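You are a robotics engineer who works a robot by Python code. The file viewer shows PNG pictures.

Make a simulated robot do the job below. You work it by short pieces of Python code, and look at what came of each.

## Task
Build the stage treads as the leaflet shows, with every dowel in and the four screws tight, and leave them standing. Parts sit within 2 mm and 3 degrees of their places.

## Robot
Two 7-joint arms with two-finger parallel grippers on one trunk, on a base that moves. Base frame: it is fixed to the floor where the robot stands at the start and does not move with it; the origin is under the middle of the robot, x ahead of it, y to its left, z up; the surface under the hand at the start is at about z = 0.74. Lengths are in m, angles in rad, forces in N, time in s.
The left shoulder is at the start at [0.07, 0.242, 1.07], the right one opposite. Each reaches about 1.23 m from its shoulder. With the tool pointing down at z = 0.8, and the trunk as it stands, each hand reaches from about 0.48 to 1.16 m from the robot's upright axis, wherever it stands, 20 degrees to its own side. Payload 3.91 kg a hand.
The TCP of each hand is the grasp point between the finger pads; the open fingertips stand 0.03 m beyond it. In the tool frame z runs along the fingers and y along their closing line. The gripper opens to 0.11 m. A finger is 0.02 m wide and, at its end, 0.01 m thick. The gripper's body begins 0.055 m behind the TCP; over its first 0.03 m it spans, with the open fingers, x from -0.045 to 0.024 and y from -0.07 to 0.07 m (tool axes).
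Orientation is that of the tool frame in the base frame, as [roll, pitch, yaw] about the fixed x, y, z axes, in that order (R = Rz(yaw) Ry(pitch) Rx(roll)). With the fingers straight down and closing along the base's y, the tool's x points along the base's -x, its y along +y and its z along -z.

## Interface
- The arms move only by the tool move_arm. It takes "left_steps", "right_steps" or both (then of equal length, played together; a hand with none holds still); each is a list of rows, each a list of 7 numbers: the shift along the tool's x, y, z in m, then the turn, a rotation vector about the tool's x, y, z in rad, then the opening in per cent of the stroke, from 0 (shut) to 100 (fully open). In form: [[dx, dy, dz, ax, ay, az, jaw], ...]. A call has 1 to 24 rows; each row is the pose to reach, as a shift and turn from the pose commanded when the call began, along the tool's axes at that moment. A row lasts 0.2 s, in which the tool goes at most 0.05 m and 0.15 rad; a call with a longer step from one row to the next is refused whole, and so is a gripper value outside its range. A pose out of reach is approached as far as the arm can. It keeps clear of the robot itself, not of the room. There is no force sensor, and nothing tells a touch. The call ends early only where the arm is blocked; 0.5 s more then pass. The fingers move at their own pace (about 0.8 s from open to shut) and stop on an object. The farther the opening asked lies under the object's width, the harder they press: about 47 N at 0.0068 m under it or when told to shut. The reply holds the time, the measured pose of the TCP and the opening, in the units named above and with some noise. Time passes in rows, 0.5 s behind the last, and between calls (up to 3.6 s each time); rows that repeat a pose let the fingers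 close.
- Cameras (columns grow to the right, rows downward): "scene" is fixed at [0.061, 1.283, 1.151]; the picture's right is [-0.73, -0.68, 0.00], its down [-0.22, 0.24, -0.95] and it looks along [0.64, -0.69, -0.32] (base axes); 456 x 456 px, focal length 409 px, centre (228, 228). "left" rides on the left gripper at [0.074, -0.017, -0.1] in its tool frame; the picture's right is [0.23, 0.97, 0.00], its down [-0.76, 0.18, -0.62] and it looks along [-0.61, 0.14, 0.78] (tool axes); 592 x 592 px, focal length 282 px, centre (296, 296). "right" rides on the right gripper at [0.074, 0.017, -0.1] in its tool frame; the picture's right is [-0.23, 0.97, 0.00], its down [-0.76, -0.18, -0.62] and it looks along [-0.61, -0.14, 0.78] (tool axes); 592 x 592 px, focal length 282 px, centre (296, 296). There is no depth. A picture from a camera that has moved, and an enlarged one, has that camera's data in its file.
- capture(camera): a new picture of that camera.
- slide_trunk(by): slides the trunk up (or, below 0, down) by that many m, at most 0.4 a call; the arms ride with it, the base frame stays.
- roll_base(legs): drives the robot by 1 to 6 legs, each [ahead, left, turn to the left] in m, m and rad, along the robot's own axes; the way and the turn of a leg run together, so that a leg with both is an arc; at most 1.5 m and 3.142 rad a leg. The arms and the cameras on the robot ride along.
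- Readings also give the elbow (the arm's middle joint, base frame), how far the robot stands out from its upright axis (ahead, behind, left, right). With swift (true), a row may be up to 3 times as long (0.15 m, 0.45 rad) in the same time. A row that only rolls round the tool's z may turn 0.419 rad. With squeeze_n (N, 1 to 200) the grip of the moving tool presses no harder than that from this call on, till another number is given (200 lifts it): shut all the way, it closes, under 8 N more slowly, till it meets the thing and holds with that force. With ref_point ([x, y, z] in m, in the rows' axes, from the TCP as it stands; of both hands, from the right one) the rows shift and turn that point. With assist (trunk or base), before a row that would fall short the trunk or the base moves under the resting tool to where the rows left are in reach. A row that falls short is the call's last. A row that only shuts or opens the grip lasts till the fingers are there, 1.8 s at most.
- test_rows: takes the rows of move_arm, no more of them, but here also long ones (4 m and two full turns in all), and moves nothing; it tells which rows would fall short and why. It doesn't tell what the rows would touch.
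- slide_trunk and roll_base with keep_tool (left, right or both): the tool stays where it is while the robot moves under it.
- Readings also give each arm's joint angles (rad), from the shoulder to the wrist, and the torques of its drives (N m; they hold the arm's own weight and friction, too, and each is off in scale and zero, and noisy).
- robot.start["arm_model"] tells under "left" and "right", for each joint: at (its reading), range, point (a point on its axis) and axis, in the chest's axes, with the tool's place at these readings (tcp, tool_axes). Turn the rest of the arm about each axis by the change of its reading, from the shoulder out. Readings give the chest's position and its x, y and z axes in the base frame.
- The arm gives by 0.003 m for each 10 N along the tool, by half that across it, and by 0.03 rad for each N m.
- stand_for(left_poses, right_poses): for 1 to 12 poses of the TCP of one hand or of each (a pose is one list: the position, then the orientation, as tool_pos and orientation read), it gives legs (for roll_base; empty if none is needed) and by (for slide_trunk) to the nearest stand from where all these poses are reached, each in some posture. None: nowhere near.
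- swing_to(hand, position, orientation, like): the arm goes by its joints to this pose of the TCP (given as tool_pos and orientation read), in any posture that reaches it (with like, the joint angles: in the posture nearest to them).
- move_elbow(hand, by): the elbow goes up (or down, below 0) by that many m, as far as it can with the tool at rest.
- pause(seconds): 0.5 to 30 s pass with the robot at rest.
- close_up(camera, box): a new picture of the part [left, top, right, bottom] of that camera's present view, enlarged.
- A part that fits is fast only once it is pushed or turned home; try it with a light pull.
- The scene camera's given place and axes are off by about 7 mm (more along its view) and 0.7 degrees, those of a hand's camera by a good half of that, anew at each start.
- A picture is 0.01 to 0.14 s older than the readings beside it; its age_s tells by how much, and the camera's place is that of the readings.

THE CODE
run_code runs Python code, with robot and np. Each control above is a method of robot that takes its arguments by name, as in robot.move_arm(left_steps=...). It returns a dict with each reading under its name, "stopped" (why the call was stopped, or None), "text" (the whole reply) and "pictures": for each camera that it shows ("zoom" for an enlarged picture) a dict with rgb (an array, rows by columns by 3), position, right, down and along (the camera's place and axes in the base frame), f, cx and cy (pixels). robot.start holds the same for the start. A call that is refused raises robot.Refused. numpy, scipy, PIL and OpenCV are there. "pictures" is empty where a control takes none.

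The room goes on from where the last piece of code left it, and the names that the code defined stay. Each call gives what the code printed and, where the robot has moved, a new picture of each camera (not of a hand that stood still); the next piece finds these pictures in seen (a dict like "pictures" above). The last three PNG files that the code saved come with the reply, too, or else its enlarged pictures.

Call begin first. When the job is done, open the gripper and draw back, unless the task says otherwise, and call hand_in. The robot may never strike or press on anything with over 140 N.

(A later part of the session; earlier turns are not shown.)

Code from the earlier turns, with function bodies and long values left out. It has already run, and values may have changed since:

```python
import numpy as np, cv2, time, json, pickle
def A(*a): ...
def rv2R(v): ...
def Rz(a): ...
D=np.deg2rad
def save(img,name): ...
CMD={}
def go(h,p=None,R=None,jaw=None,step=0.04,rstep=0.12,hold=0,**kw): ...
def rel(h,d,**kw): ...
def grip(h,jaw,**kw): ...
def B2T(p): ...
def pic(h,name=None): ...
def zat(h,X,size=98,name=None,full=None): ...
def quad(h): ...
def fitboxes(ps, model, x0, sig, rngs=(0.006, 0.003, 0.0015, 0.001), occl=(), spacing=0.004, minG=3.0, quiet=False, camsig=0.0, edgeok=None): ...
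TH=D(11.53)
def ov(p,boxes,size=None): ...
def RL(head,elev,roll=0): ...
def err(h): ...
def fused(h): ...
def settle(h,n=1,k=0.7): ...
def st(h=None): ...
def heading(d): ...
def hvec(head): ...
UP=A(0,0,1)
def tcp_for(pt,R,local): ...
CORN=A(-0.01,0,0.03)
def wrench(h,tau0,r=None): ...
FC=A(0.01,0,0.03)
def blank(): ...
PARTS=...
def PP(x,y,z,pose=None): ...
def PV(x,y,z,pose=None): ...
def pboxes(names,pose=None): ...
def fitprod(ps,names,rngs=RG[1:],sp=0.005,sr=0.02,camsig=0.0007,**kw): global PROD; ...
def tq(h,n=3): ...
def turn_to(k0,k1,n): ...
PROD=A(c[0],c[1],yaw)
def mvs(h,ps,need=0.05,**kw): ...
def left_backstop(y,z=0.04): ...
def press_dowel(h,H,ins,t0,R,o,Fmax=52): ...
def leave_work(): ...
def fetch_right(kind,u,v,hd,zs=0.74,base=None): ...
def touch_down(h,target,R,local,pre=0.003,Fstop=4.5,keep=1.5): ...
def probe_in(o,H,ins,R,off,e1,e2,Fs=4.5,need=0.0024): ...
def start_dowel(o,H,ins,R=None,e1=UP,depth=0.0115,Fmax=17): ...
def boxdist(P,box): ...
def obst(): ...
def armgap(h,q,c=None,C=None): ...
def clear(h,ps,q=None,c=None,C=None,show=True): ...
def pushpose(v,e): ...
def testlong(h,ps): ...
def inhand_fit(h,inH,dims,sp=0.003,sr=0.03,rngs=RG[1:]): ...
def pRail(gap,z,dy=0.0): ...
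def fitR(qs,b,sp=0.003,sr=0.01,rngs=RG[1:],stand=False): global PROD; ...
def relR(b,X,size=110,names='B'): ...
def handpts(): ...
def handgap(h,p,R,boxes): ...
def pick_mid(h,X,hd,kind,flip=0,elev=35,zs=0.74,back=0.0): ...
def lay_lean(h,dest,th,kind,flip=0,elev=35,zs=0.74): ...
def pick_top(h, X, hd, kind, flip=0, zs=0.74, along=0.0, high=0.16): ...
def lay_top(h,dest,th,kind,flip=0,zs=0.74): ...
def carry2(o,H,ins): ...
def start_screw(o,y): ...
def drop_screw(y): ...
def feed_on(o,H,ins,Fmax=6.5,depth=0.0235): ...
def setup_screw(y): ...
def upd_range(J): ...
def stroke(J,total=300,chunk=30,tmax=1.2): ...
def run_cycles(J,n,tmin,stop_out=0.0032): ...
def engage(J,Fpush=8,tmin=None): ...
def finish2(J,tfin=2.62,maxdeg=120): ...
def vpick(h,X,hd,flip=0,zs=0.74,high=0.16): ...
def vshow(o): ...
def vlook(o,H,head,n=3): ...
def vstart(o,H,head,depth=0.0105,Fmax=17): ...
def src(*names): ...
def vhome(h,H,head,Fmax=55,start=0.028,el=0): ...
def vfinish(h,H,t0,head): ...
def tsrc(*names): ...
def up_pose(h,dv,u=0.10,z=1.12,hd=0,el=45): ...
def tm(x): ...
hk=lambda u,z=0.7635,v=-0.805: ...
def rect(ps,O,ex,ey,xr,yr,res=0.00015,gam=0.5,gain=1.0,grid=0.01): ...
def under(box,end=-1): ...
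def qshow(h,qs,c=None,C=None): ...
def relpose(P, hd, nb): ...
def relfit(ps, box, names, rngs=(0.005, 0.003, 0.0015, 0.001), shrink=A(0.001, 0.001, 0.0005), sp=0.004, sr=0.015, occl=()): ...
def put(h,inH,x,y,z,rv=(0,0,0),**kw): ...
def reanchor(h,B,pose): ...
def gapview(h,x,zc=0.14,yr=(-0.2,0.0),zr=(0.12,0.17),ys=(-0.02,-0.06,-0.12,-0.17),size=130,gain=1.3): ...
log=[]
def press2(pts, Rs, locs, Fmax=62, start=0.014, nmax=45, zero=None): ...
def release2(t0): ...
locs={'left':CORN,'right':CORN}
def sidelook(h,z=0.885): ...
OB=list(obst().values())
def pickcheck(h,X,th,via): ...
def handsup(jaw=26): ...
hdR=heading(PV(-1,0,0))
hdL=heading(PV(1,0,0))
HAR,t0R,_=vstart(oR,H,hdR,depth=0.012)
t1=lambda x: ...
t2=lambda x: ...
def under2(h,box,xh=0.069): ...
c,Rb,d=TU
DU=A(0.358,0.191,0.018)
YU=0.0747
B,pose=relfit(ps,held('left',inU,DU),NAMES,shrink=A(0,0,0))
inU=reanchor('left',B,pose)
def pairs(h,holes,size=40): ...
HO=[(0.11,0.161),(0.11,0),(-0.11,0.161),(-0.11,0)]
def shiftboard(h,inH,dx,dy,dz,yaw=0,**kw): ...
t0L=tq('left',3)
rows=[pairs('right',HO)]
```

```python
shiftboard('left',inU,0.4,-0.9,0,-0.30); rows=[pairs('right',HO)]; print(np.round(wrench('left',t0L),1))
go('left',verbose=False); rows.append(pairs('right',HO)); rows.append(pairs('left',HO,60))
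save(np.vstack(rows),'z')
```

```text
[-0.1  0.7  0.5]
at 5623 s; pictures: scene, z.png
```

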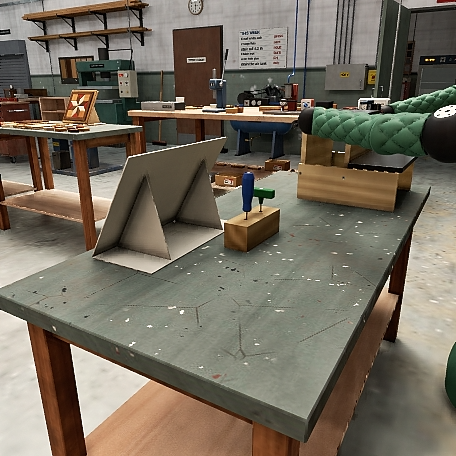

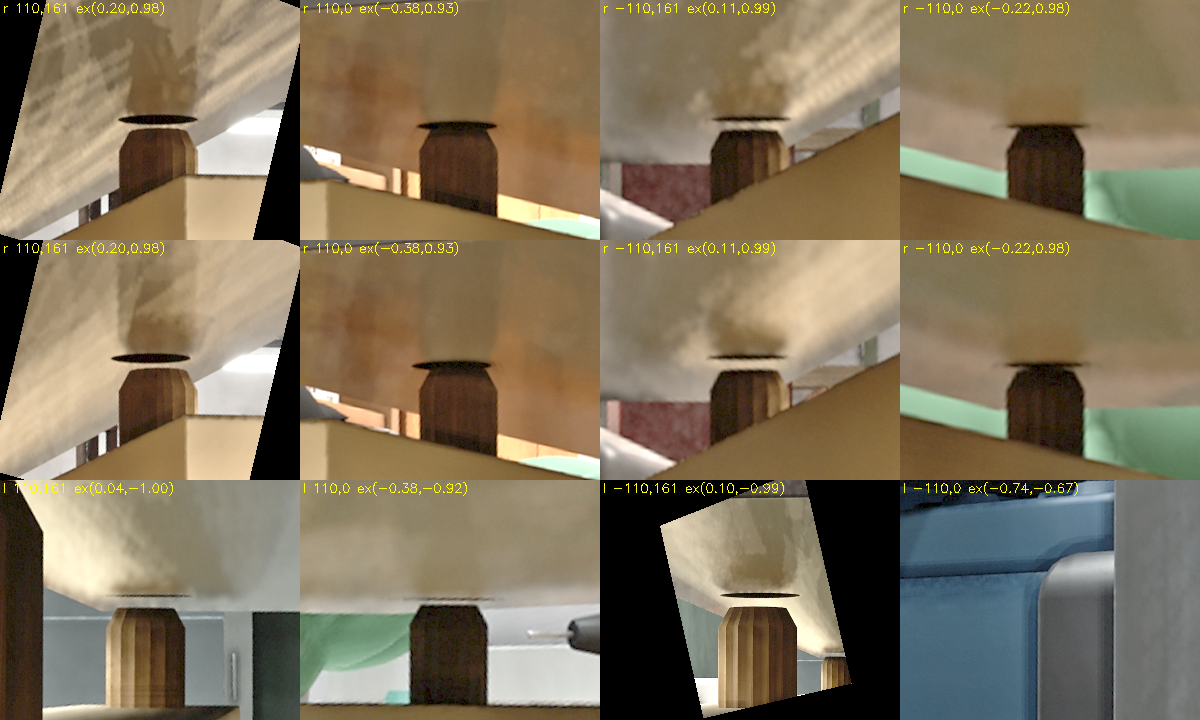

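```python
rows=[]
for k in range(5):
    shiftboard('left',inU,0,0.2 if k==0 else 0,-1.5,0); F=wrench('left',t0L); print(np.round(F,1))
    if k%2==0: rows.append(pairs('right',HO))
    if F[2]<-16 or np.linalg.norm(F[:2])>10: break
rows.append(pairs('right',HO)); save(np.vstack(rows),'z')
```

```text
[ 0.1 -0.3 -0. ]
[ 0.8 -0.3  0.1]
[ 2.  -1.5 -1. ]
[ 0.8 -2.3 -4.9]
[-1.1  0.2 -9.5]
at 5625 s; pictures: scene, left, z.png
```

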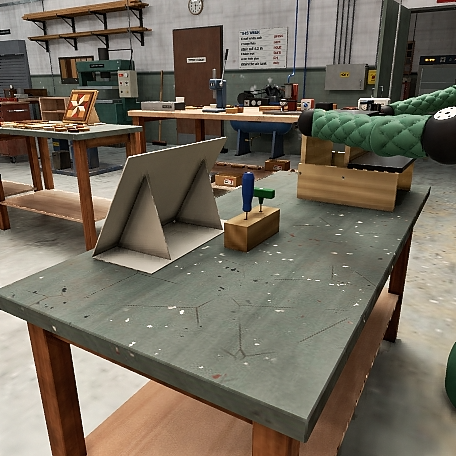

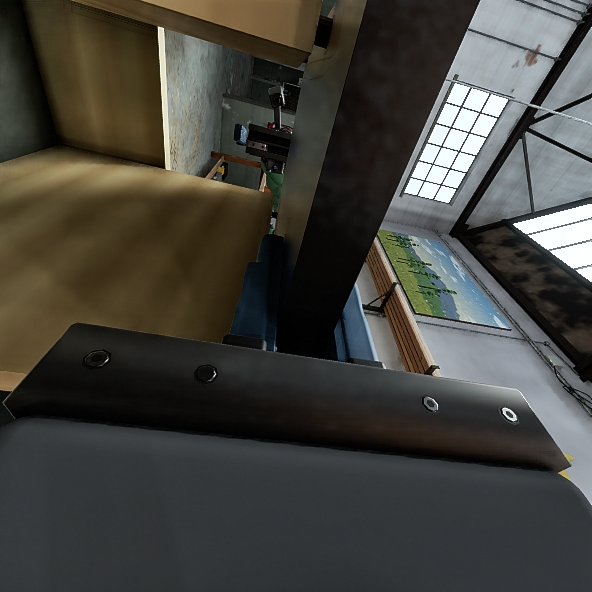

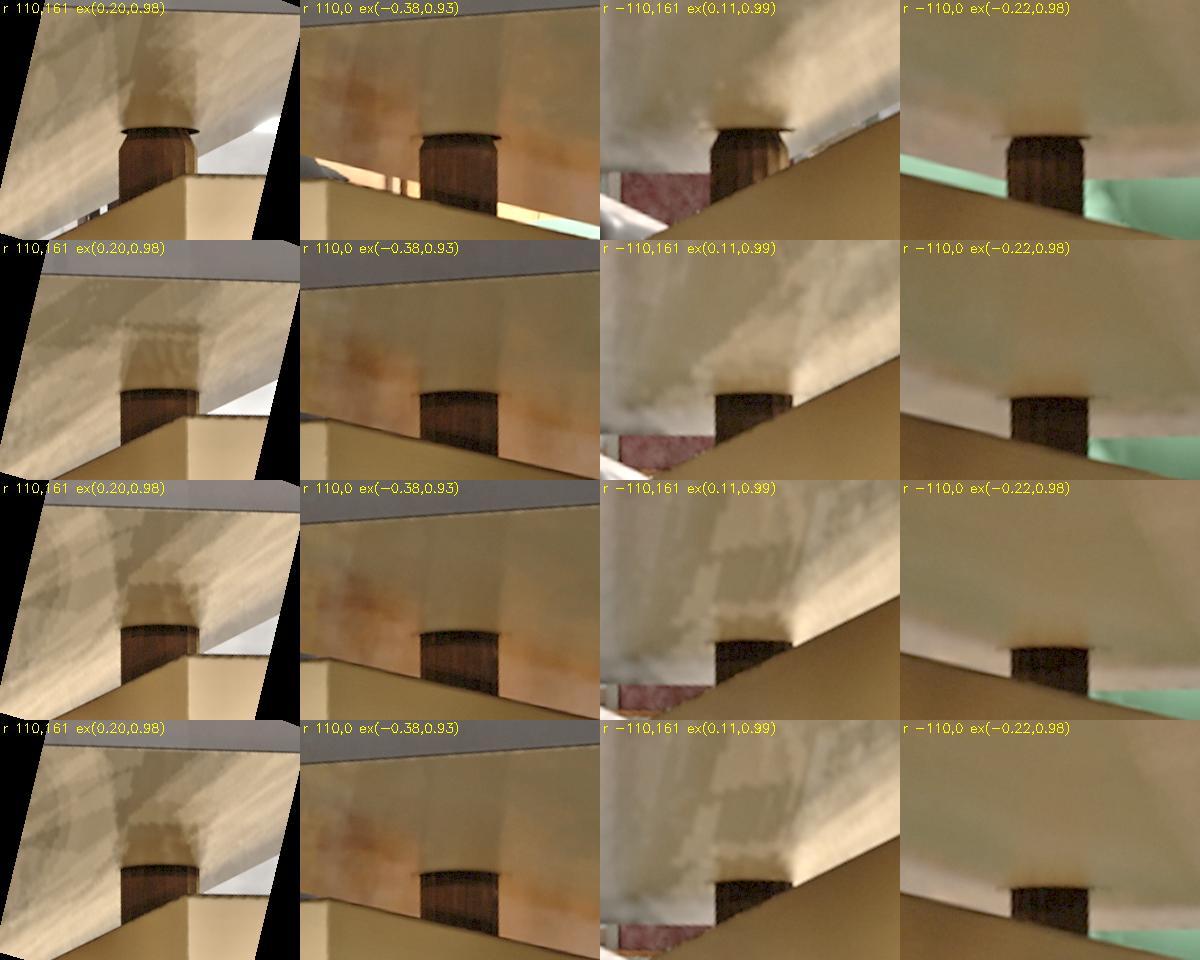

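```python
grip('left',35,hold=2); R0=CMD['left'][1]; rel('left',-R0[:,2]*0.10,step=0.015); a=pairs('right',HO)
Rs={'left':RL(hdL,45),'right':RL(hdR,45)}; pts={'left':PP(-0.112,0.081,0.300),'right':PP(0.112,0.081,0.300)}
TOP=(PP(0,YU,0.295),Rz(PROD[2]),DU)
for h in pts:
    P,R=CMD[h][:2]; hd=hdL if h=='left' else hdR
    pp=[(P+UP*0.11-R[:,2]*0.01,R),(tcp_for(pts[h]+UP*0.08-hvec(hd)*0.08,RL(hd,25),CORN),RL(hd,25)),(tcp_for(pts[h]+UP*0.03,Rs[h],CORN),Rs[h])]
    qshow(h,clear(h,pp)); print([handgap(h,p,r,[TOP]) for p,r in pp]); mvs(h,pp,jaw=0)
t0=press2(pts,Rs,locs,Fmax=62,start=0.013); release2(t0); save(a,'z')
```

```text
reach 3 / 3 margin [0.84, 0.78, 0.74] gap [(0.16, 'leaf'), (0.24, 'leaf'), (0.19, 'A')]
    [ 0.87  0.97 -0.9   1.67 -0.41  1.05  0.1 ] m 0.84 elb [-0.12 -0.53  1.11]
    [ 0.95  0.9  -0.86  1.73 -0.97  1.14 -1.05] m 0.78 elb [-0.08 -0.55  1.12]
    [ 1.14  0.81 -1.12  1.78 -1.3   1.16 -0.79] m 0.74 elb [-0.02 -0.59  1.15]
[[0.135, 0.183, 0.172], [0.132, 0.175, 0.204], [0.064, 0.104, 0.153]]
  reach 3 / 3 margin [0.63, 0.72, 0.69] gap [(0.25, 'A'), (0.26, 'B'), (0.19, 'B')]
    [ 1.04  1.19 -1.25  1.88 -0.08  0.63 -0.2 ] m 0.63 elb [-0.16 -1.94  1.19]
    [ 1.12  1.02 -1.13  1.79 -0.84  0.98 -1.1 ] m 0.72 elb [-0.08 -1.89  1.18]
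    [ 1.29  0.88 -1.33  1.82 -1.23  1.02 -0.76] m 0.69 elb [-0.01 -1.84  1.21]
[[0.129, 0.18, 0.186], [0.132, 0.175, 0.204], [0.064, 0.104, 0.153]]
  left 11.7/1 9.4/0 8.3/0 7.0/1 6.9/3 6.9/5 5.8/9 5.3/10 4.9/14 4.1/17 3.5/20 3.1/22 2.5/26 2.1/29 2.4/33 1.9/36 1.2/40 0.9/43 0.5/51 0.5/51 0.3/56 0.3/58 0.3/60 0.3/62
  right 12.6/-0 9.9/-1 8.5/-0 8.1/1 6.0/0 5.6/1 4.6/4 4.5/7 4.6/7 3.9/10 5.2/14 4.0/17 2.8/22 1.9/21 1.1/23 1.3/25 1.5/28 0.7/33 0.8/37 -0.3/42 -0.3/48 -0.4/49 -0.3/51 -0.8/55 -0.4/60 0.2/59 -0.6/61 0.1/66
at 5676 s; pictures: scene, right, left, z.png
```

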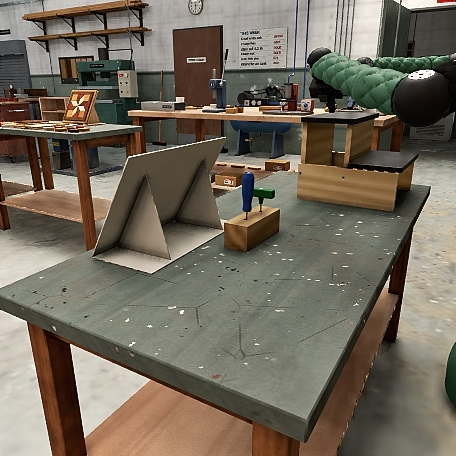

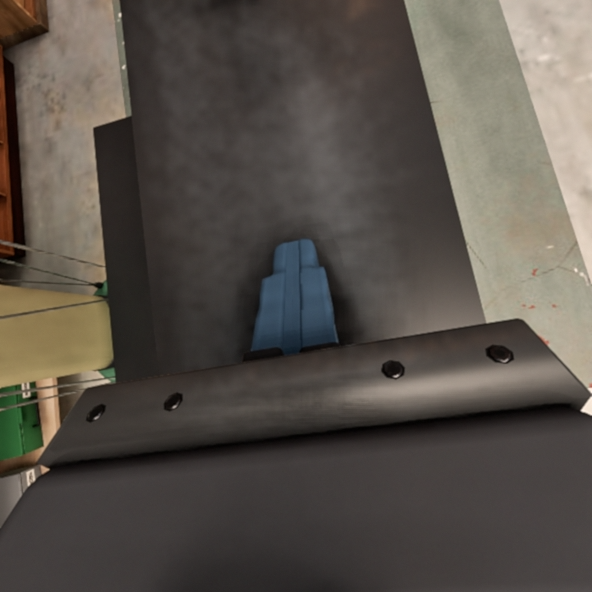

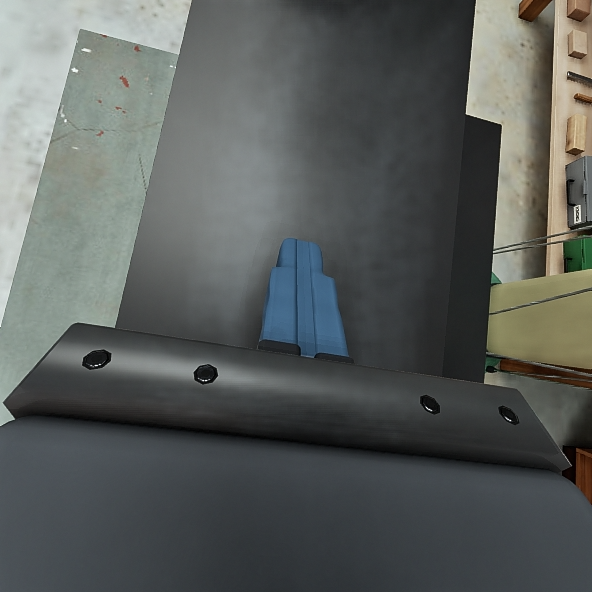

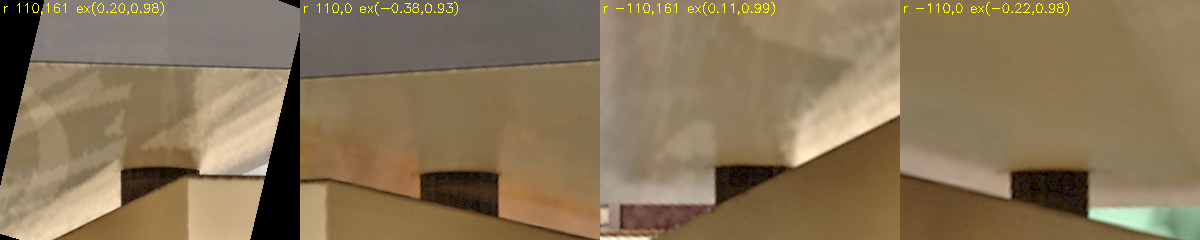

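```python
TOP=(PP(0,YU,0.291),Rz(PROD[2]),DU); out=[]; ps=[]
for h,sx in (('left',-1),('right',1)):
    hd=hdL if h=='left' else hdR; Rv=RL(hd-sx*14,0,90*sx); cam=PP(sx*0.38,0.11,0.279); Pv=cam-Rv@A(0.074,0.017*sx,-0.1)
    pp=[(tcp_for(pts[h]+UP*0.08-hvec(hd)*0.08,RL(hd,25),CORN),RL(hd,25)),(Pv+UP*0.11,Rv),(Pv,Rv)]; clear(h,pp); print([handgap(h,p,r,OB+[TOP]) for p,r in pp]); mvs(h,pp,jaw=100)
    f=pic(h); zs=[zat(h,PP(sx*0.161,y,0.285),70,full=f) for y in (-0.01,0.03,0.08,0.125,0.165)]; ps+=quad(h)
    out.append(rect(zs,PP(sx*0.161,0,0),PV(0,1,0),UP,(-0.04,0.19),(0.262,0.31),gain=1.2,gam=0.6)[::-1])
save(np.vstack(out),'z')
```

```text
reach 3 / 3 margin [0.78, 0.7, 0.78] gap [(0.24, 'leaf'), (0.2, 'drv'), (0.12, 'drv')]
[[0.134, 0.177, 0.208], [0.133, 0.17, 0.183], [0.128, 0.075, 0.157]]
  reach 3 / 3 margin [0.73, 0.64, 0.72] gap [(0.26, 'B'), (0.26, 'A'), (0.23, 'A')]
[[0.134, 0.177, 0.208], [0.134, 0.188, 0.193], [0.129, 0.171, 0.182]]
at 5686 s; pictures: scene, right, left, z.png
```

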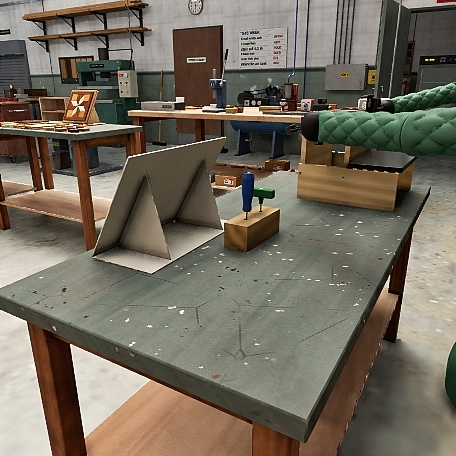

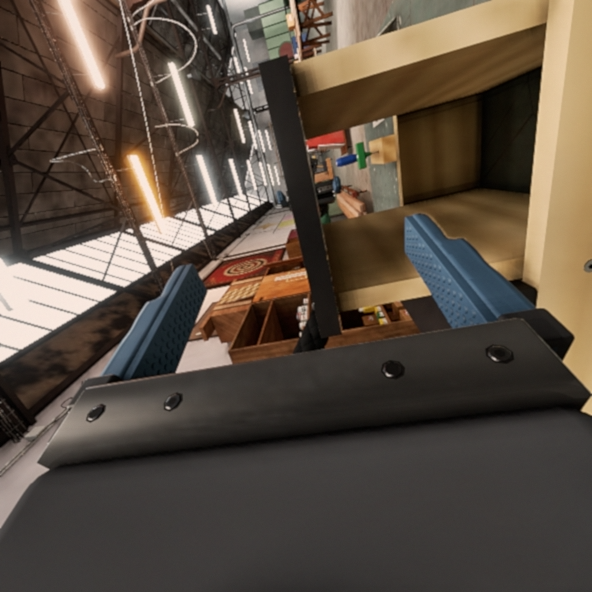

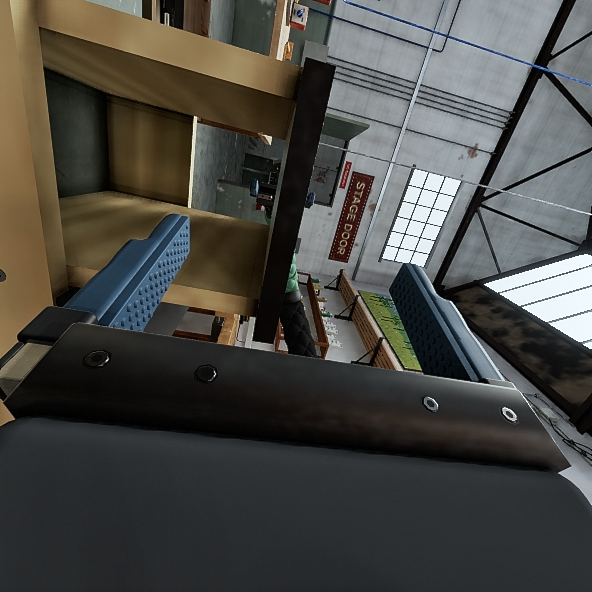

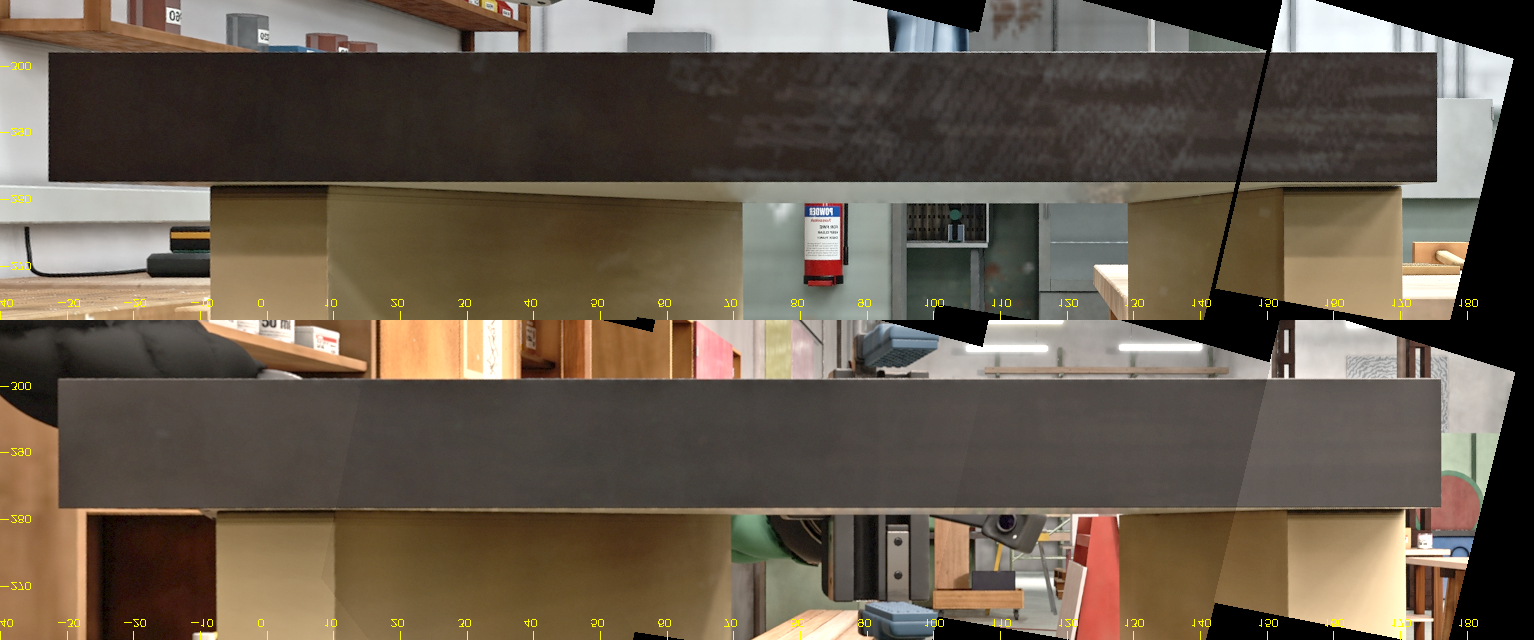

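```python
PARTS['U']=((0,0.0751,0.291),(0.358,0.191,0.018)); NAMES='ABLRTU'; OB=list(obst().values())+[TOP]; heads=[]
for h,sx in (('left',-1),('right',1)):
    hd=hdL if h=='left' else hdR; P,R=CMD[h][:2]
    views=[(PP(sx*0.34,-0.02,0.36),RL(hd-sx*8,12)),(PP(sx*0.30,0.02,0.23),RL(hd,12)),(PP(sx*0.27,-0.11,0.30),RL(hd-sx*30,10))]
    pp=[(P+UP*0.08,R)]+views; clear(h,pp); print([handgap(h,p,r,OB) for p,r in pp]); mvs(h,pp[:1])
    for k,v in enumerate(views):
        mvs(h,[v]); ps+=quad(h)
        if k==1:
            f=pic(h)
            for y in (0,0.1616):
                X=PP(sx*0.179,y,0.100); heads.append(cv2.resize(zat(h,X,50,full=f)['rgb'],(300,300)))
fitprod(ps,NAMES)
def allm(x):
    out=[]
    for i,b in enumerate(pboxes(NAMES)): out.append((b[0]+Rz(PROD[2])@x[6*i:6*i+3],Rz(PROD[2])@rv2R(x[6*i+3:6*i+6]),b[2]))
    return out
x=fitboxes(ps,allm,np.zeros(36),([0.003]*3+[0.02]*3)*6,rngs=(0.003,0.0015,0.001),camsig=0.0007).reshape(6,6)
for n,r in zip(NAMES,x): print(n,np.round((r[:3]-x[:,:3].mean(0))*1000,1),np.round(np.rad2deg(r[3:]),2))
save(np.hstack(heads),'z')
```

```text
reach 4 / 4 margin [0.72, 0.64, 0.84, 0.29] gap [(0.17, 'drv'), (0.18, 'drv'), (0.08, 'drv'), (0.26, 'T')]
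[[0.128, 0.142, 0.169], [0.204, 0.187, 0.266], [0.171, 0.051, 0.189], [0.16, 0.21, 0.21]]
  reach 4 / 4 margin [0.66, 0.57, 0.79, 0.23] gap [(0.23, 'U'), (0.31, 'U'), (0.25, 'U'), (0.26, 'T')]
[[0.129, 0.179, 0.185], [0.223, 0.269, 0.266], [0.17, 0.208, 0.189], [0.16, 0.21, 0.209]]
  prod moved [0.8 0.2] 0.14 at [ 0.2447 -1.2015] -90.93
fit n 6905 med mm 0.100 sd [0.27 0.24 0.25 0.29 0.67 0.18 0.25 0.25 0.25 0.28 0.52 0.21 0.26 0.3  0.27 1.17 0.71 0.94 0.25 0.29 0.26 0.83 0.79 0.73 0.25 0.25 0.25 0.62 0.21
 0.36 0.26 0.25 0.24 0.27 0.15 0.3 ]
A [ 0.2 -0.1 -0.1] [ 0.33 -0.02  0.01]
B [ 0.2  0.2 -0.1] [ 0.47 -0.03  0.03]
L [0.1 0.8 0.2] [-0.06 -0.02 -0.04]
R [0.1 0.8 0.2] [ 0.03 -0.17 -0.11]
T [-0.4 -0.2 -0.1] [-0.03  0.17  0.01]
U [-0.1 -1.5 -0.1] [0.07 0.   0.02]
at 5703 s; pictures: scene, right, left, z.png
```

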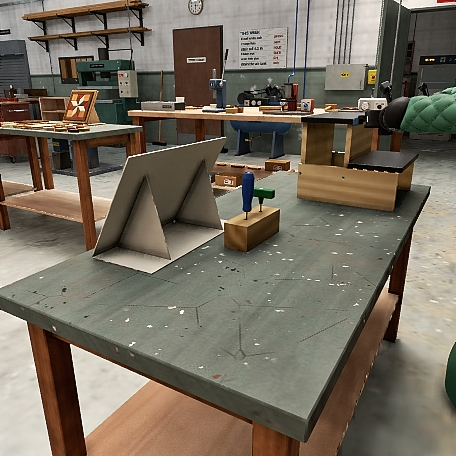

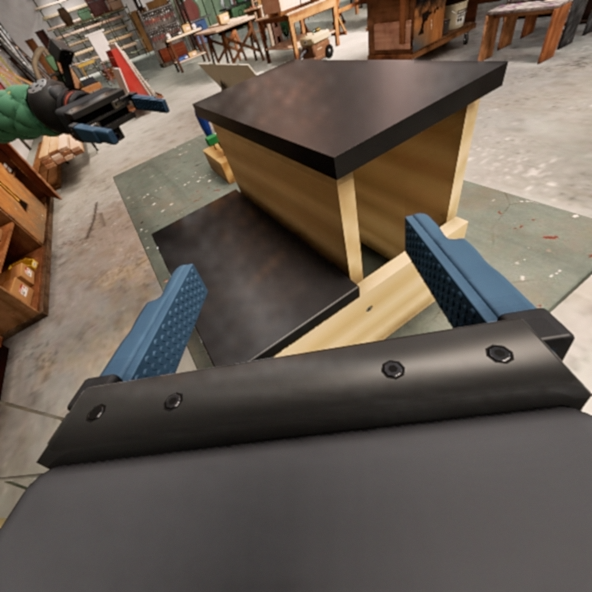

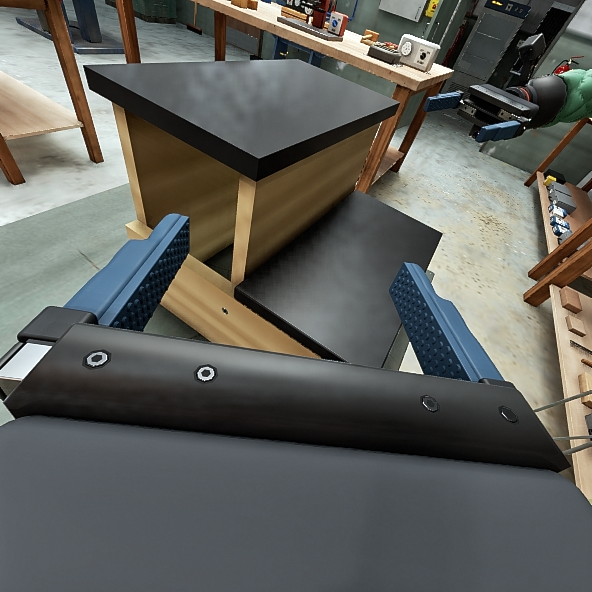

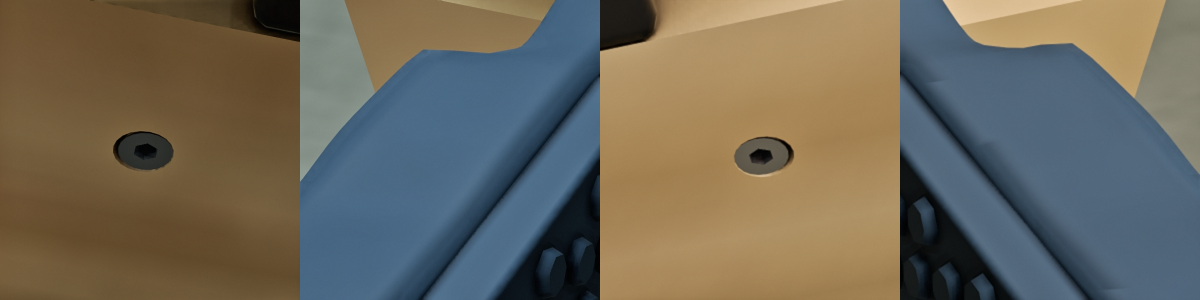

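```python
def leanfit(ps,quiet=False):
    def m(x):
        out=[]
        for n,b in zip(NAMES,pboxes(NAMES,x[:3])):
            Rp=Rz(x[2]); c=b[0]
            if n in 'AB':
                i=3 if n=='A' else 5; out.append((c+Rp@A(0,x[i],0),Rp@rv2R(A(x[i+1],0,0)),b[2]))
            elif n=='U': out.append((c+Rp@A(0,x[7],0),Rp,b[2]))
            elif n=='T': out.append((c+Rp@A(0,x[8],0),Rp,b[2]))
            else: out.append(b)
        return out
    x=fitboxes(ps,m,np.r_[PROD,np.zeros(6)],[0.003,0.003,0.01,0.002,0.01,0.002,0.01,0.003,0.002],rngs=(0.004,0.002,0.001),camsig=0.0007,quiet=True)
    print('  frame',np.round(B2T((x[0],x[1],0))[:2],4),round(np.rad2deg(x[2]-TH),2),'| A %.2f mm %.2f deg  B %.2f mm %.2f deg  U %.2f  T %.2f'%(x[3]*1e3,np.rad2deg(x[4]),x[5]*1e3,np.rad2deg(x[6]),x[7]*1e3,x[8]*1e3)); return x,m(x)
leanfit(ps)
pp=[(PP(-0.33,-0.03,0.33),RL(hdL+10,0)),(PP(-0.34,0.05,0.31),RL(hdL,-3))]; clear('left',pp); print([handgap('left',p,r,OB) for p,r in pp]); mvs('left',pp)
x,bx=leanfit(quad('left'))
Rp=RL(heading(PV(0,1,0)),30); pt=PP(0,-0.0225,0.292)
pp=[(PP(0.22,-0.08,0.38),RL(45,30)),(tcp_for(pt-PV(0,0.03,0)+UP*0.04,Rp,FC),Rp),(tcp_for(pt-PV(0,0.012,0),Rp,FC),Rp)]; qshow('right',clear('right',pp)); print([handgap('right',p,r,OB) for p,r in pp])
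save(ov(pic('left'),bx),'z')
```

```text
frame [ 0.246  -1.2016] -90.92 | A -1.07 mm 0.34 deg  B -0.71 mm 0.45 deg  U -2.43  T -1.22
  reach 2 / 2 margin [0.65, 0.72] gap [(0.14, 'drv'), (0.06, 'drv')]
[[0.191, 0.138, 0.234], [0.158, 0.044, 0.164]]
  frame [ 0.2453 -1.2014] -90.87 | A -0.85 mm 0.19 deg  B -0.56 mm 0.29 deg  U -1.80  T -1.11
  reach 3 / 3 margin [0.09, 0.16, 0.21] gap [(0.24, 'U'), (0.18, 'U'), (0.15, 'U')]
    [ 1.94  1.28 -2.2   2.42  0.62 -0.42 -2.19] m 0.09 elb [-0.19 -1.96  1.35]
    [ 1.35  0.53 -1.67  2.36  0.26 -1.82 -1.41] m 0.16 elb [ 0.1  -1.69  1.19]
    [ 1.3   0.54 -1.71  2.3   0.19 -1.76 -1.41] m 0.21 elb [ 0.09 -1.69  1.17]
[[0.156, 0.201, 0.206], [0.128, 0.173, 0.168], [0.092, 0.137, 0.126]]
at 5706 s; pictures: scene, left, z.png
```

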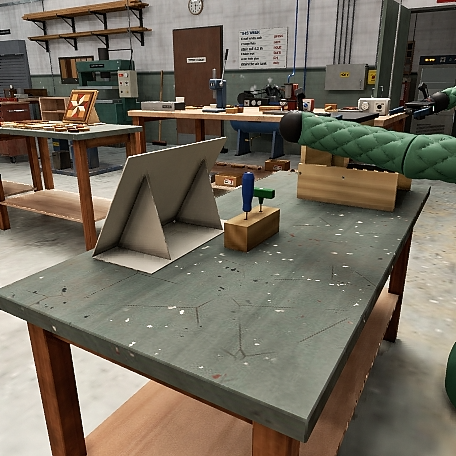

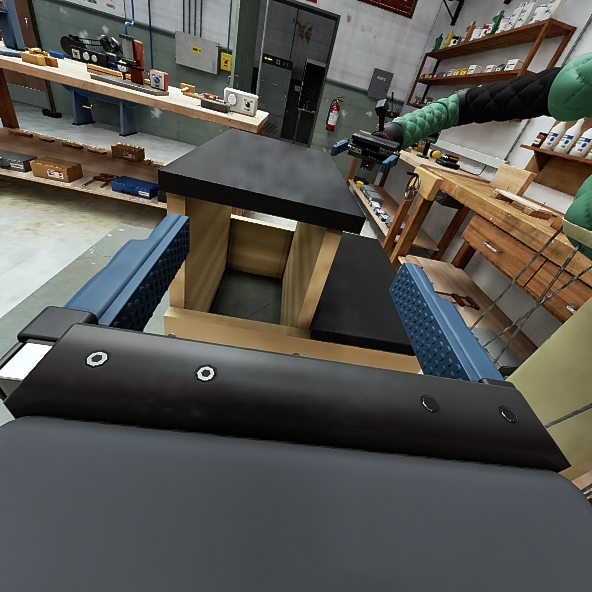

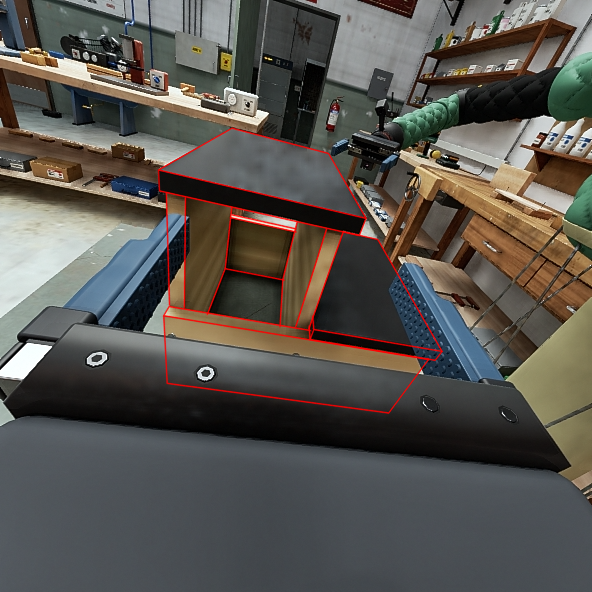

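```python
Rp=RL(heading(PV(0,1,0)),58); Yp=PV(0,1,0)
pp=[(PP(0.22,-0.06,0.40),RL(55,40)),(tcp_for(pt-Yp*0.03+UP*0.05,Rp,FC),Rp),(tcp_for(pt-Yp*0.012,Rp,FC),Rp)]; qshow('right',clear('right',pp)); print([handgap('right',p,r,OB) for p,r in pp]); mvs('right',pp,jaw=0); settle('right')
go('right',tcp_for(pt-Yp*0.005,Rp,FC),Rp,verbose=False); t0R=tq('right',3); x,bx=leanfit(quad('left')); d=-0.005; log=[]
while d<0.02:
    d+=0.001; go('right',tcp_for(pt+Yp*d,Rp,FC),Rp,verbose=False,tolp=0.03); F=wrench('right',t0R); P,Rm=fused('right'); log.append('%.1f/%.0f'%((P+Rm@FC-pt)@Yp*1000,F[0]))
    if F[0]>11: break
print(' '.join(log),np.round(F,1)); x,bx=leanfit(quad('left'))
go('right',tcp_for(pt-Yp*0.008,Rp,FC),Rp,step=0.004,verbose=False); x,bx=leanfit(quad('left')); save(ov(pic('left'),bx),'z')
```

```text
reach 0 / 3 margin [] gap []
[[0.162, 0.207, 0.214], [0.137, 0.182, 0.172], [0.085, 0.13, 0.119]]
Traceback (most recent call last):
  File "code316", line 2, in <module>
    pp=[(PP(0.22,-0.06,0.40),RL(55,40)),(tcp_for(pt-Yp*0.03+UP*0.05,Rp,FC),Rp),(tcp_for(pt-Yp*0.012,Rp,FC),Rp)]; qshow('right',clear('right',pp)); print([handgap('right',p,r,OB) for p,r in pp]); mvs('right',pp,jaw=0); settle('right')
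                                                                                                                                                                                                   ~~~^^^^^^^^^^^^^^^^^^
  File "code172", line 4, in mvs
    if not okpath(h,ps,need): raise Halt('path '+testp(h,ps[:3]))
                              ^^^^^^^^^^^^^^^^^^^^^^^^^^^^^^^^^^^
Halt: path every row is in reach
at 5706 s; pictures: scene
```

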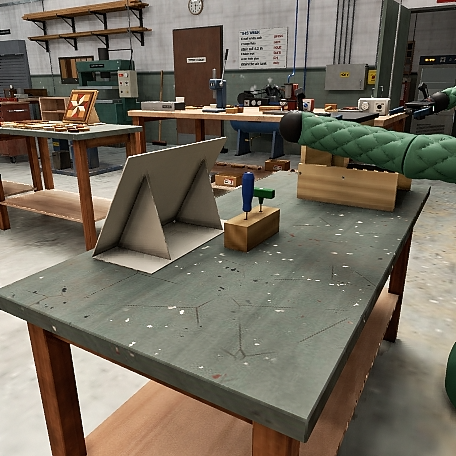

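```python
st()
pp=[(PP(0.29,-0.03,0.34),RL(hdR,12)),(PP(0.26,0.0,0.42),RL(75,45)),(PP(0.12,-0.03,0.42),RL(25,58)),(tcp_for(pt-Yp*0.03+UP*0.05,Rp,FC),Rp),(tcp_for(pt-Yp*0.012,Rp,FC),Rp)]; qshow('right',clear('right',pp)); print([handgap('right',p,r,OB) for p,r in pp]); blank()
```

```text
left T [ 0.2995 -0.8619  1.0494] z [-0.01 -1.    0.05] x [0.   0.05 1.  ] w 0.1101 q [ 0.5   0.88 -0.48  1.59 -0.58  1.27 -1.46] elb [-0.19 -0.56  1.01]
right T [ 0.1282 -1.4691  1.0382] z [ 0.51  0.84 -0.18] x [0.1  0.15 0.98] w 0.1101 q [ 0.37  1.43 -0.84  2.29  0.02  0.17 -2.04] elb [-0.31 -1.97  1.21]
t 5705.8 base [-0.452 -1.208  0.96 ] chest z 1.3013
  reach 5 / 5 margin [0.58, 0.45, 0.24, 0.25, 0.3] gap [(0.25, 'U'), (0.28, 'U'), (0.24, 'U'), (0.22, 'U'), (0.17, 'U')]
    [ 0.88  1.26 -1.12  1.94 -0.44  0.89 -1.55] m 0.58 elb [-0.21 -1.95  1.19]
    [ 1.31  1.21 -1.28  2.07 -1.24  0.96 -0.57] m 0.45 elb [-0.15 -1.94  1.25]
    [ 1.48  0.9  -1.43  2.28 -2.02  1.34  0.98] m 0.24 elb [-0.01 -1.85  1.27]
    [ 1.57  0.55 -1.66  2.26 -2.17  1.61  1.75] m 0.25 elb [ 0.11 -1.7   1.3 ]
    [ 1.57  0.54 -1.77  2.22 -2.24  1.51  1.77] m 0.30 elb [ 0.11 -1.69  1.29]
[[0.172, 0.217, 0.214], [0.192, 0.237, 0.241], [0.151, 0.198, 0.221], [0.137, 0.182, 0.172], [0.085, 0.13, 0.119]]
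at 5706 s; pictures: none, as the robot has not moved
```

```python
mvs('right',pp,jaw=0); settle('right')
go('right',tcp_for(pt-Yp*0.005,Rp,FC),Rp,verbose=False); t0R=tq('right',3); x,bx=leanfit(quad('left'))
def pushtop(Fm,d=-0.005):
    log=[]
    while d<0.025:
        d+=0.001; go('right',tcp_for(pt+Yp*d,Rp,FC),Rp,verbose=False,tolp=0.03); F=wrench('right',t0R); P,Rm=fused('right'); e=(P+Rm@FC-pt)@Yp; log.append('%.1f/%.0f'%(e*1000,F[0]))
        if F[0]>Fm or e>0.006: break
    print(' '.join(log),np.round(F,1)); return d
pushtop(11); x,bx=leanfit(quad('left'))
go('right',tcp_for(pt-Yp*0.008,Rp,FC),Rp,step=0.004,verbose=False); x,bx=leanfit(quad('left')); save(ov(pic('left'),bx),'z')
```

```text
frame [ 0.2455 -1.2016] -90.93 | A -0.88 mm 0.27 deg  B -0.57 mm 0.38 deg  U -1.88  T -0.42
-4.7/-2 -4.2/-0 -3.7/-1 -1.6/-4 0.7/-2 0.7/-0 0.7/6 0.8/4 1.0/8 0.7/10 0.3/13 [12.8 -0.1 -0.6]
  frame [ 0.2448 -1.2022] -90.91 | A -0.94 mm 0.28 deg  B -0.61 mm 0.37 deg  U -1.91  T -0.23
  frame [ 0.2445 -1.2021] -90.96 | A -0.91 mm 0.28 deg  B -0.60 mm 0.38 deg  U -1.91  T -0.29
at 5720 s; pictures: scene, right, z.png
```

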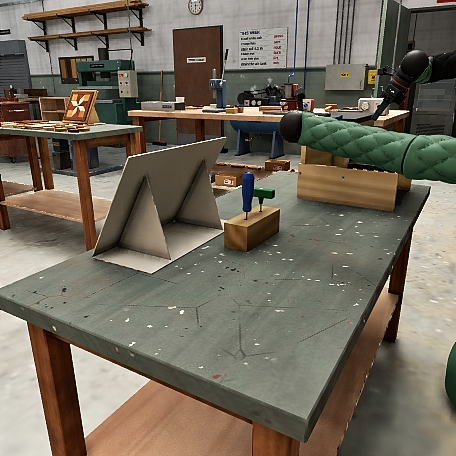

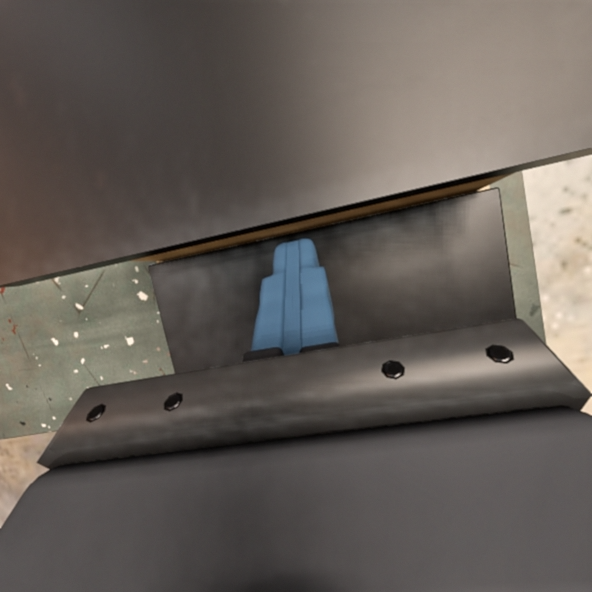

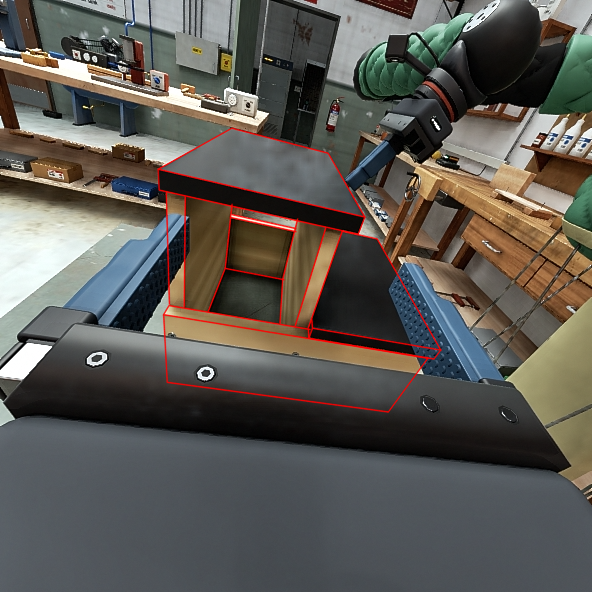

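```python
mvs('right',[(tcp_for(pt-Yp*0.03+UP*0.05,Rp,FC),Rp),(PP(0.12,-0.03,0.42),RL(25,58)),(PP(0.17,0.0,0.40),RL(75,45))])
mvs('left',[(PP(-0.31,0.03,0.39),RL(hdL,15)),(PP(-0.17,0.0,0.39),RL(hdL,45))],jaw=0)
hdR=heading(PV(-1,0,0)); hdL=heading(PV(1,0,0)); Rs={'left':RL(hdL,45),'right':RL(hdR,45)}
for y in (0.003,0.150):
    pts={'left':PP(-0.112,y,0.300),'right':PP(0.112,y,0.300)}
    for h in pts:
        pp=[(tcp_for(pts[h]+UP*0.025,Rs[h],CORN),Rs[h])]; clear(h,pp); mvs(h,pp)
    t0=press2(pts,Rs,locs,Fmax=45,start=0.004); release2(t0)
blank()
```

```text
reach 1 / 1 margin [0.54] gap [(0.15, 'U')]
  reach 1 / 1 margin [0.5] gap [(0.15, 'U')]
  left 2.7/1 2.3/0 2.0/-0 0.1/4 0.3/6 0.3/9 0.6/15 0.5/19 0.1/24 0.6/28 1.0/33 0.9/35 0.4/38 1.1/42 1.0/45 0.6/50
  right 2.6/-1 2.3/-0 0.4/1 0.4/2 0.3/5 0.0/10 0.2/9 -0.5/15 -0.2/21 -0.2/25 -0.5/29 0.2/35 -1.0/37 -1.1/40 -1.1/44 -0.5/48
  reach 1 / 1 margin [0.74] gap [(0.15, 'U')]
  reach 1 / 1 margin [0.88] gap [(0.15, 'U')]
  left 3.6/-0 2.2/-0 1.3/1 0.6/0 0.5/3 0.3/6 0.1/10 0.2/15 0.5/19 0.5/22 0.3/26 -0.8/31 0.4/32 0.6/33 0.5/37 0.5/43 -0.4/45 -0.5/49
  right 1.7/1 1.4/1 0.1/2 0.6/3 -0.3/8 -0.2/8 -0.2/15 0.4/18 0.5/23 0.3/25 0.5/32 0.3/33 0.3/35 0.1/37 0.2/42 0.1/42 0.1/45 0.4/50
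at 5788 s; pictures: scene, right, left
```

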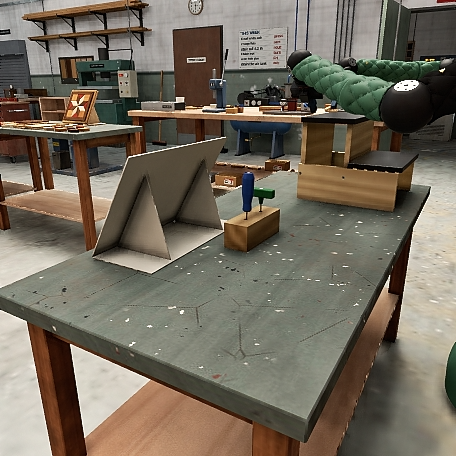

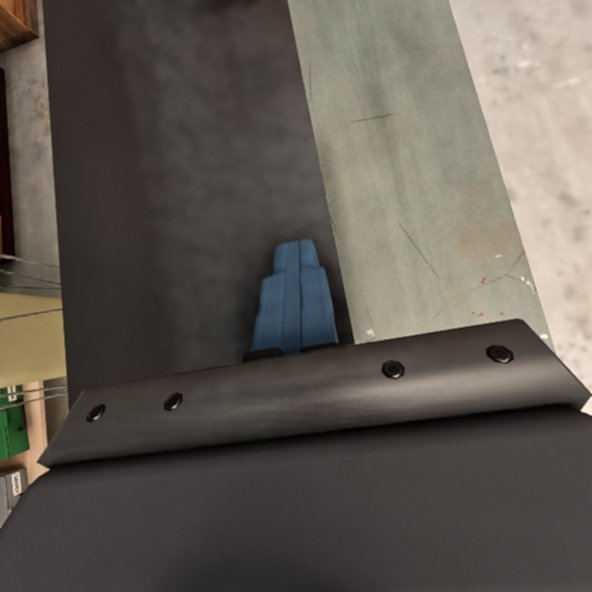

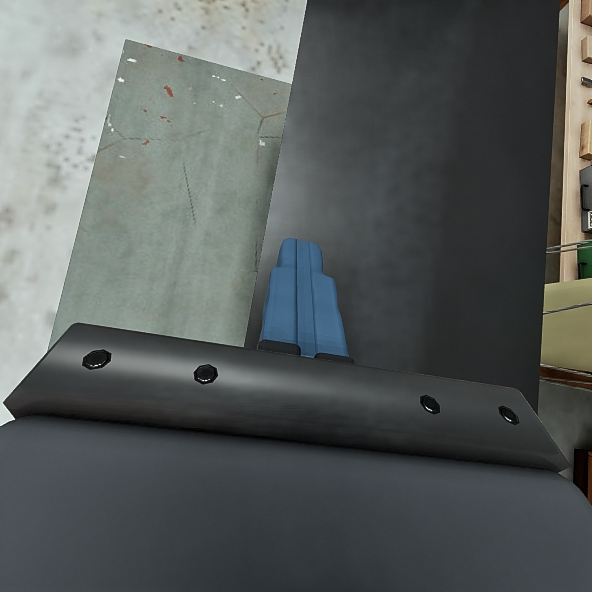

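```python
Rs={'left':RL(hdL,15),'right':RL(hdR,15)}
for h,sx in (('left',-1),('right',1)):
    hd=hdL if h=='left' else hdR; P,R=CMD[h][:2]
    pp=[(P+UP*0.04,R),(PP(sx*0.26,0.02,0.38),RL(hd,25)),(PP(sx*0.27,-0.06,0.24),Rs[h])]; clear(h,pp); print([handgap(h,p,r,OB) for p,r in pp]); mvs(h,pp)
for y in (-0.052,-0.1436):
    pts={'left':PP(-0.166,y,0.150),'right':PP(0.166,y,0.150)}
    for h in pts:
        pp=[(tcp_for(pts[h]+UP*0.025,Rs[h],CORN),Rs[h])]; clear(h,pp); print(handgap(h,*pp[0],pboxes('AU'))); mvs(h,pp)
    t0=press2(pts,Rs,locs,Fmax=45,start=0.004); release2(t0)
heads=[]
for h,sx in (('left',-1),('right',1)):
    hd=hdL if h=='left' else hdR
    pp=[(PP(sx*0.27,-0.12,0.22),RL(hd,15)),(PP(sx*0.27,0.03,0.24),RL(hd,30))]; clear(h,pp); print([handgap(h,p,r,OB) for p,r in pp]); mvs(h,pp,jaw=0); f=pic(h)
    for y in (0.1616,):
        heads.append(cv2.resize(zat(h,PP(sx*0.179,y,0.100),40,full=f)['rgb'],(400,400)))
save(np.hstack(heads),'z')
```

```text
reach 3 / 3 margin [0.7, 0.67, 0.62] gap [(0.17, 'U'), (0.24, 'leaf'), (0.15, 'drv')]
[[0.088, 0.126, 0.178], [0.162, 0.207, 0.214], [0.138, 0.121, 0.158]]
  reach 3 / 3 margin [0.87, 0.61, 0.57] gap [(0.17, 'U'), (0.24, 'U'), (0.22, 'U')]
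[[0.089, 0.127, 0.18], [0.162, 0.207, 0.213], [0.138, 0.176, 0.157]]
  reach 1 / 1 margin [0.64] gap [(0.15, 'U')]
[0.078, 0.1, 0.07]
  reach 1 / 1 margin [0.59] gap [(0.15, 'U')]
[0.078, 0.1, 0.07]
  left 2.1/-1 2.8/1 1.3/8 2.1/9 1.7/15 1.6/21 1.7/27 1.5/33 1.4/37 1.5/40 1.7/45
  right 3.9/1 0.7/0 -0.1/3 -0.6/3 0.5/9 -0.2/11 0.3/19 0.2/25 0.0/26 0.0/32 -0.1/33 -0.5/41 -0.3/43 -0.4/50
  reach 1 / 1 margin [0.46] gap [(0.16, 'T')]
[0.096, 0.135, 0.108]
  reach 1 / 1 margin [0.41] gap [(0.16, 'T')]
[0.096, 0.135, 0.108]
  left 2.7/-1 1.6/1 1.7/6 1.6/9 1.1/14 1.2/22 1.0/26 1.2/33 1.2/37 1.6/42 1.1/47
  right 2.8/-0 2.3/4 0.6/3 -0.6/4 -0.3/8 -0.3/13 0.2/19 0.1/26 0.0/34 0.2/37 -0.3/38 -0.6/44 -0.1/48
  reach 2 / 2 margin [0.53, 0.78] gap [(0.18, 'drv'), (0.15, 'drv')]
[[0.143, 0.158, 0.163], [0.127, 0.148, 0.134]]
  reach 2 / 2 margin [0.47, 0.71] gap [(0.24, 'U'), (0.2, 'U')]
[[0.143, 0.188, 0.162], [0.126, 0.155, 0.134]]
at 5849 s; pictures: scene, right, left, z.png
```

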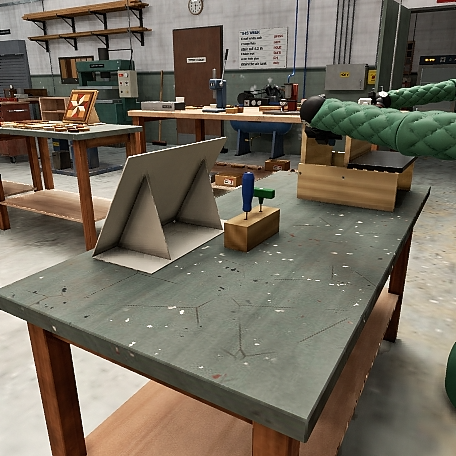

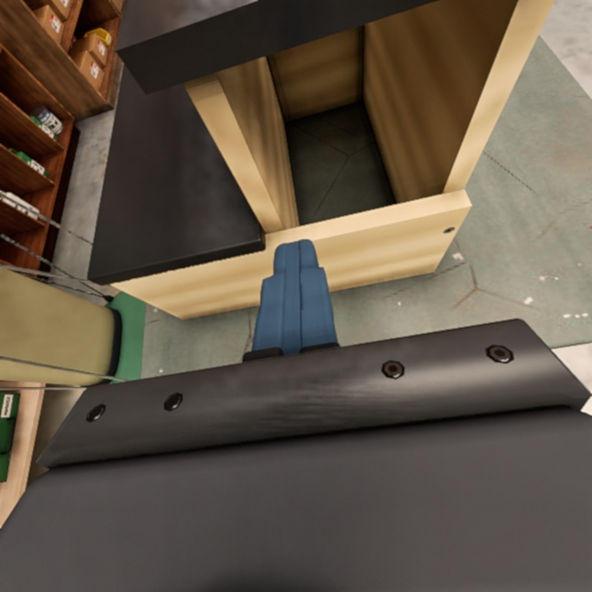

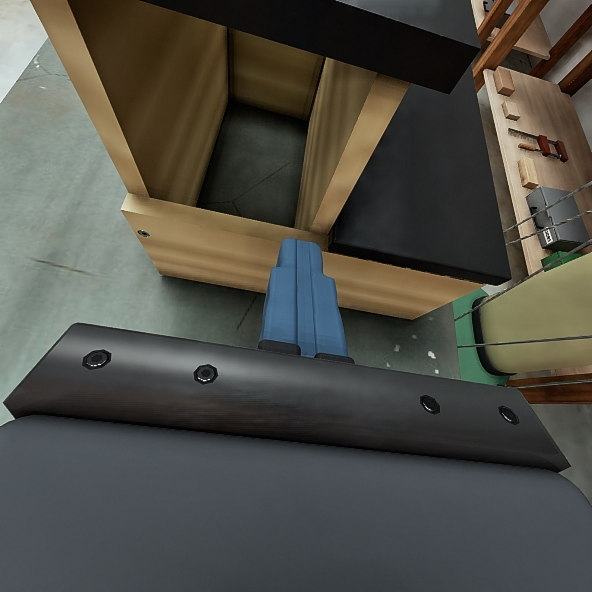

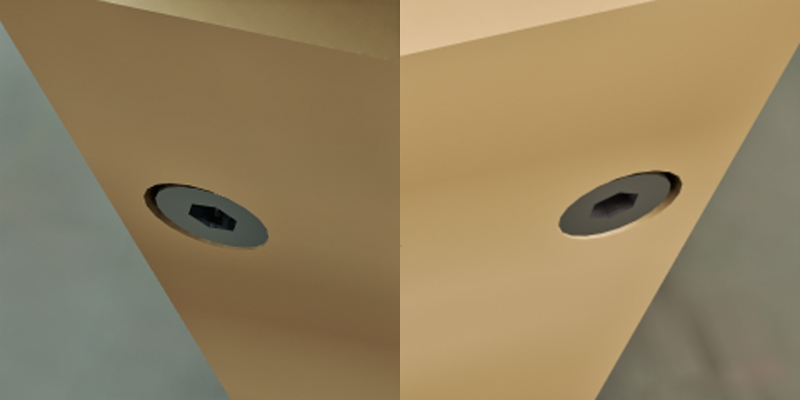

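```python
out=[]
for h,sx in (('left',-1),('right',1)):
    hd=hdL if h=='left' else hdR; Rv=RL(hd,0,90*sx); Pv=PP(sx*0.258,-0.098,0.149)
    pp=[(PP(sx*0.28,-0.08,0.25),RL(hd,12)),(Pv+UP*0.07,Rv),(Pv,Rv)]; clear(h,pp); print([handgap(h,p,r,OB) for p,r in pp]); mvs(h,pp,jaw=70)
    out.append(gapview(h,sx*0.179,zr=(0.118,0.16),size=110))
save(np.vstack(out),'z')
```

```text
reach 3 / 3 margin [0.59, 0.62, 0.72] gap [(0.16, 'drv'), (0.16, 'drv'), (0.16, 'drv')]
[[0.15, 0.131, 0.174], [0.134, 0.116, 0.167], [0.134, 0.114, 0.164]]
  reach 3 / 3 margin [0.54, 0.57, 0.67] gap [(0.24, 'U'), (0.22, 'T'), (0.21, 'T')]
[[0.15, 0.192, 0.174], [0.135, 0.18, 0.167], [0.134, 0.179, 0.164]]
at 5858 s; pictures: scene, right, left, z.png
```

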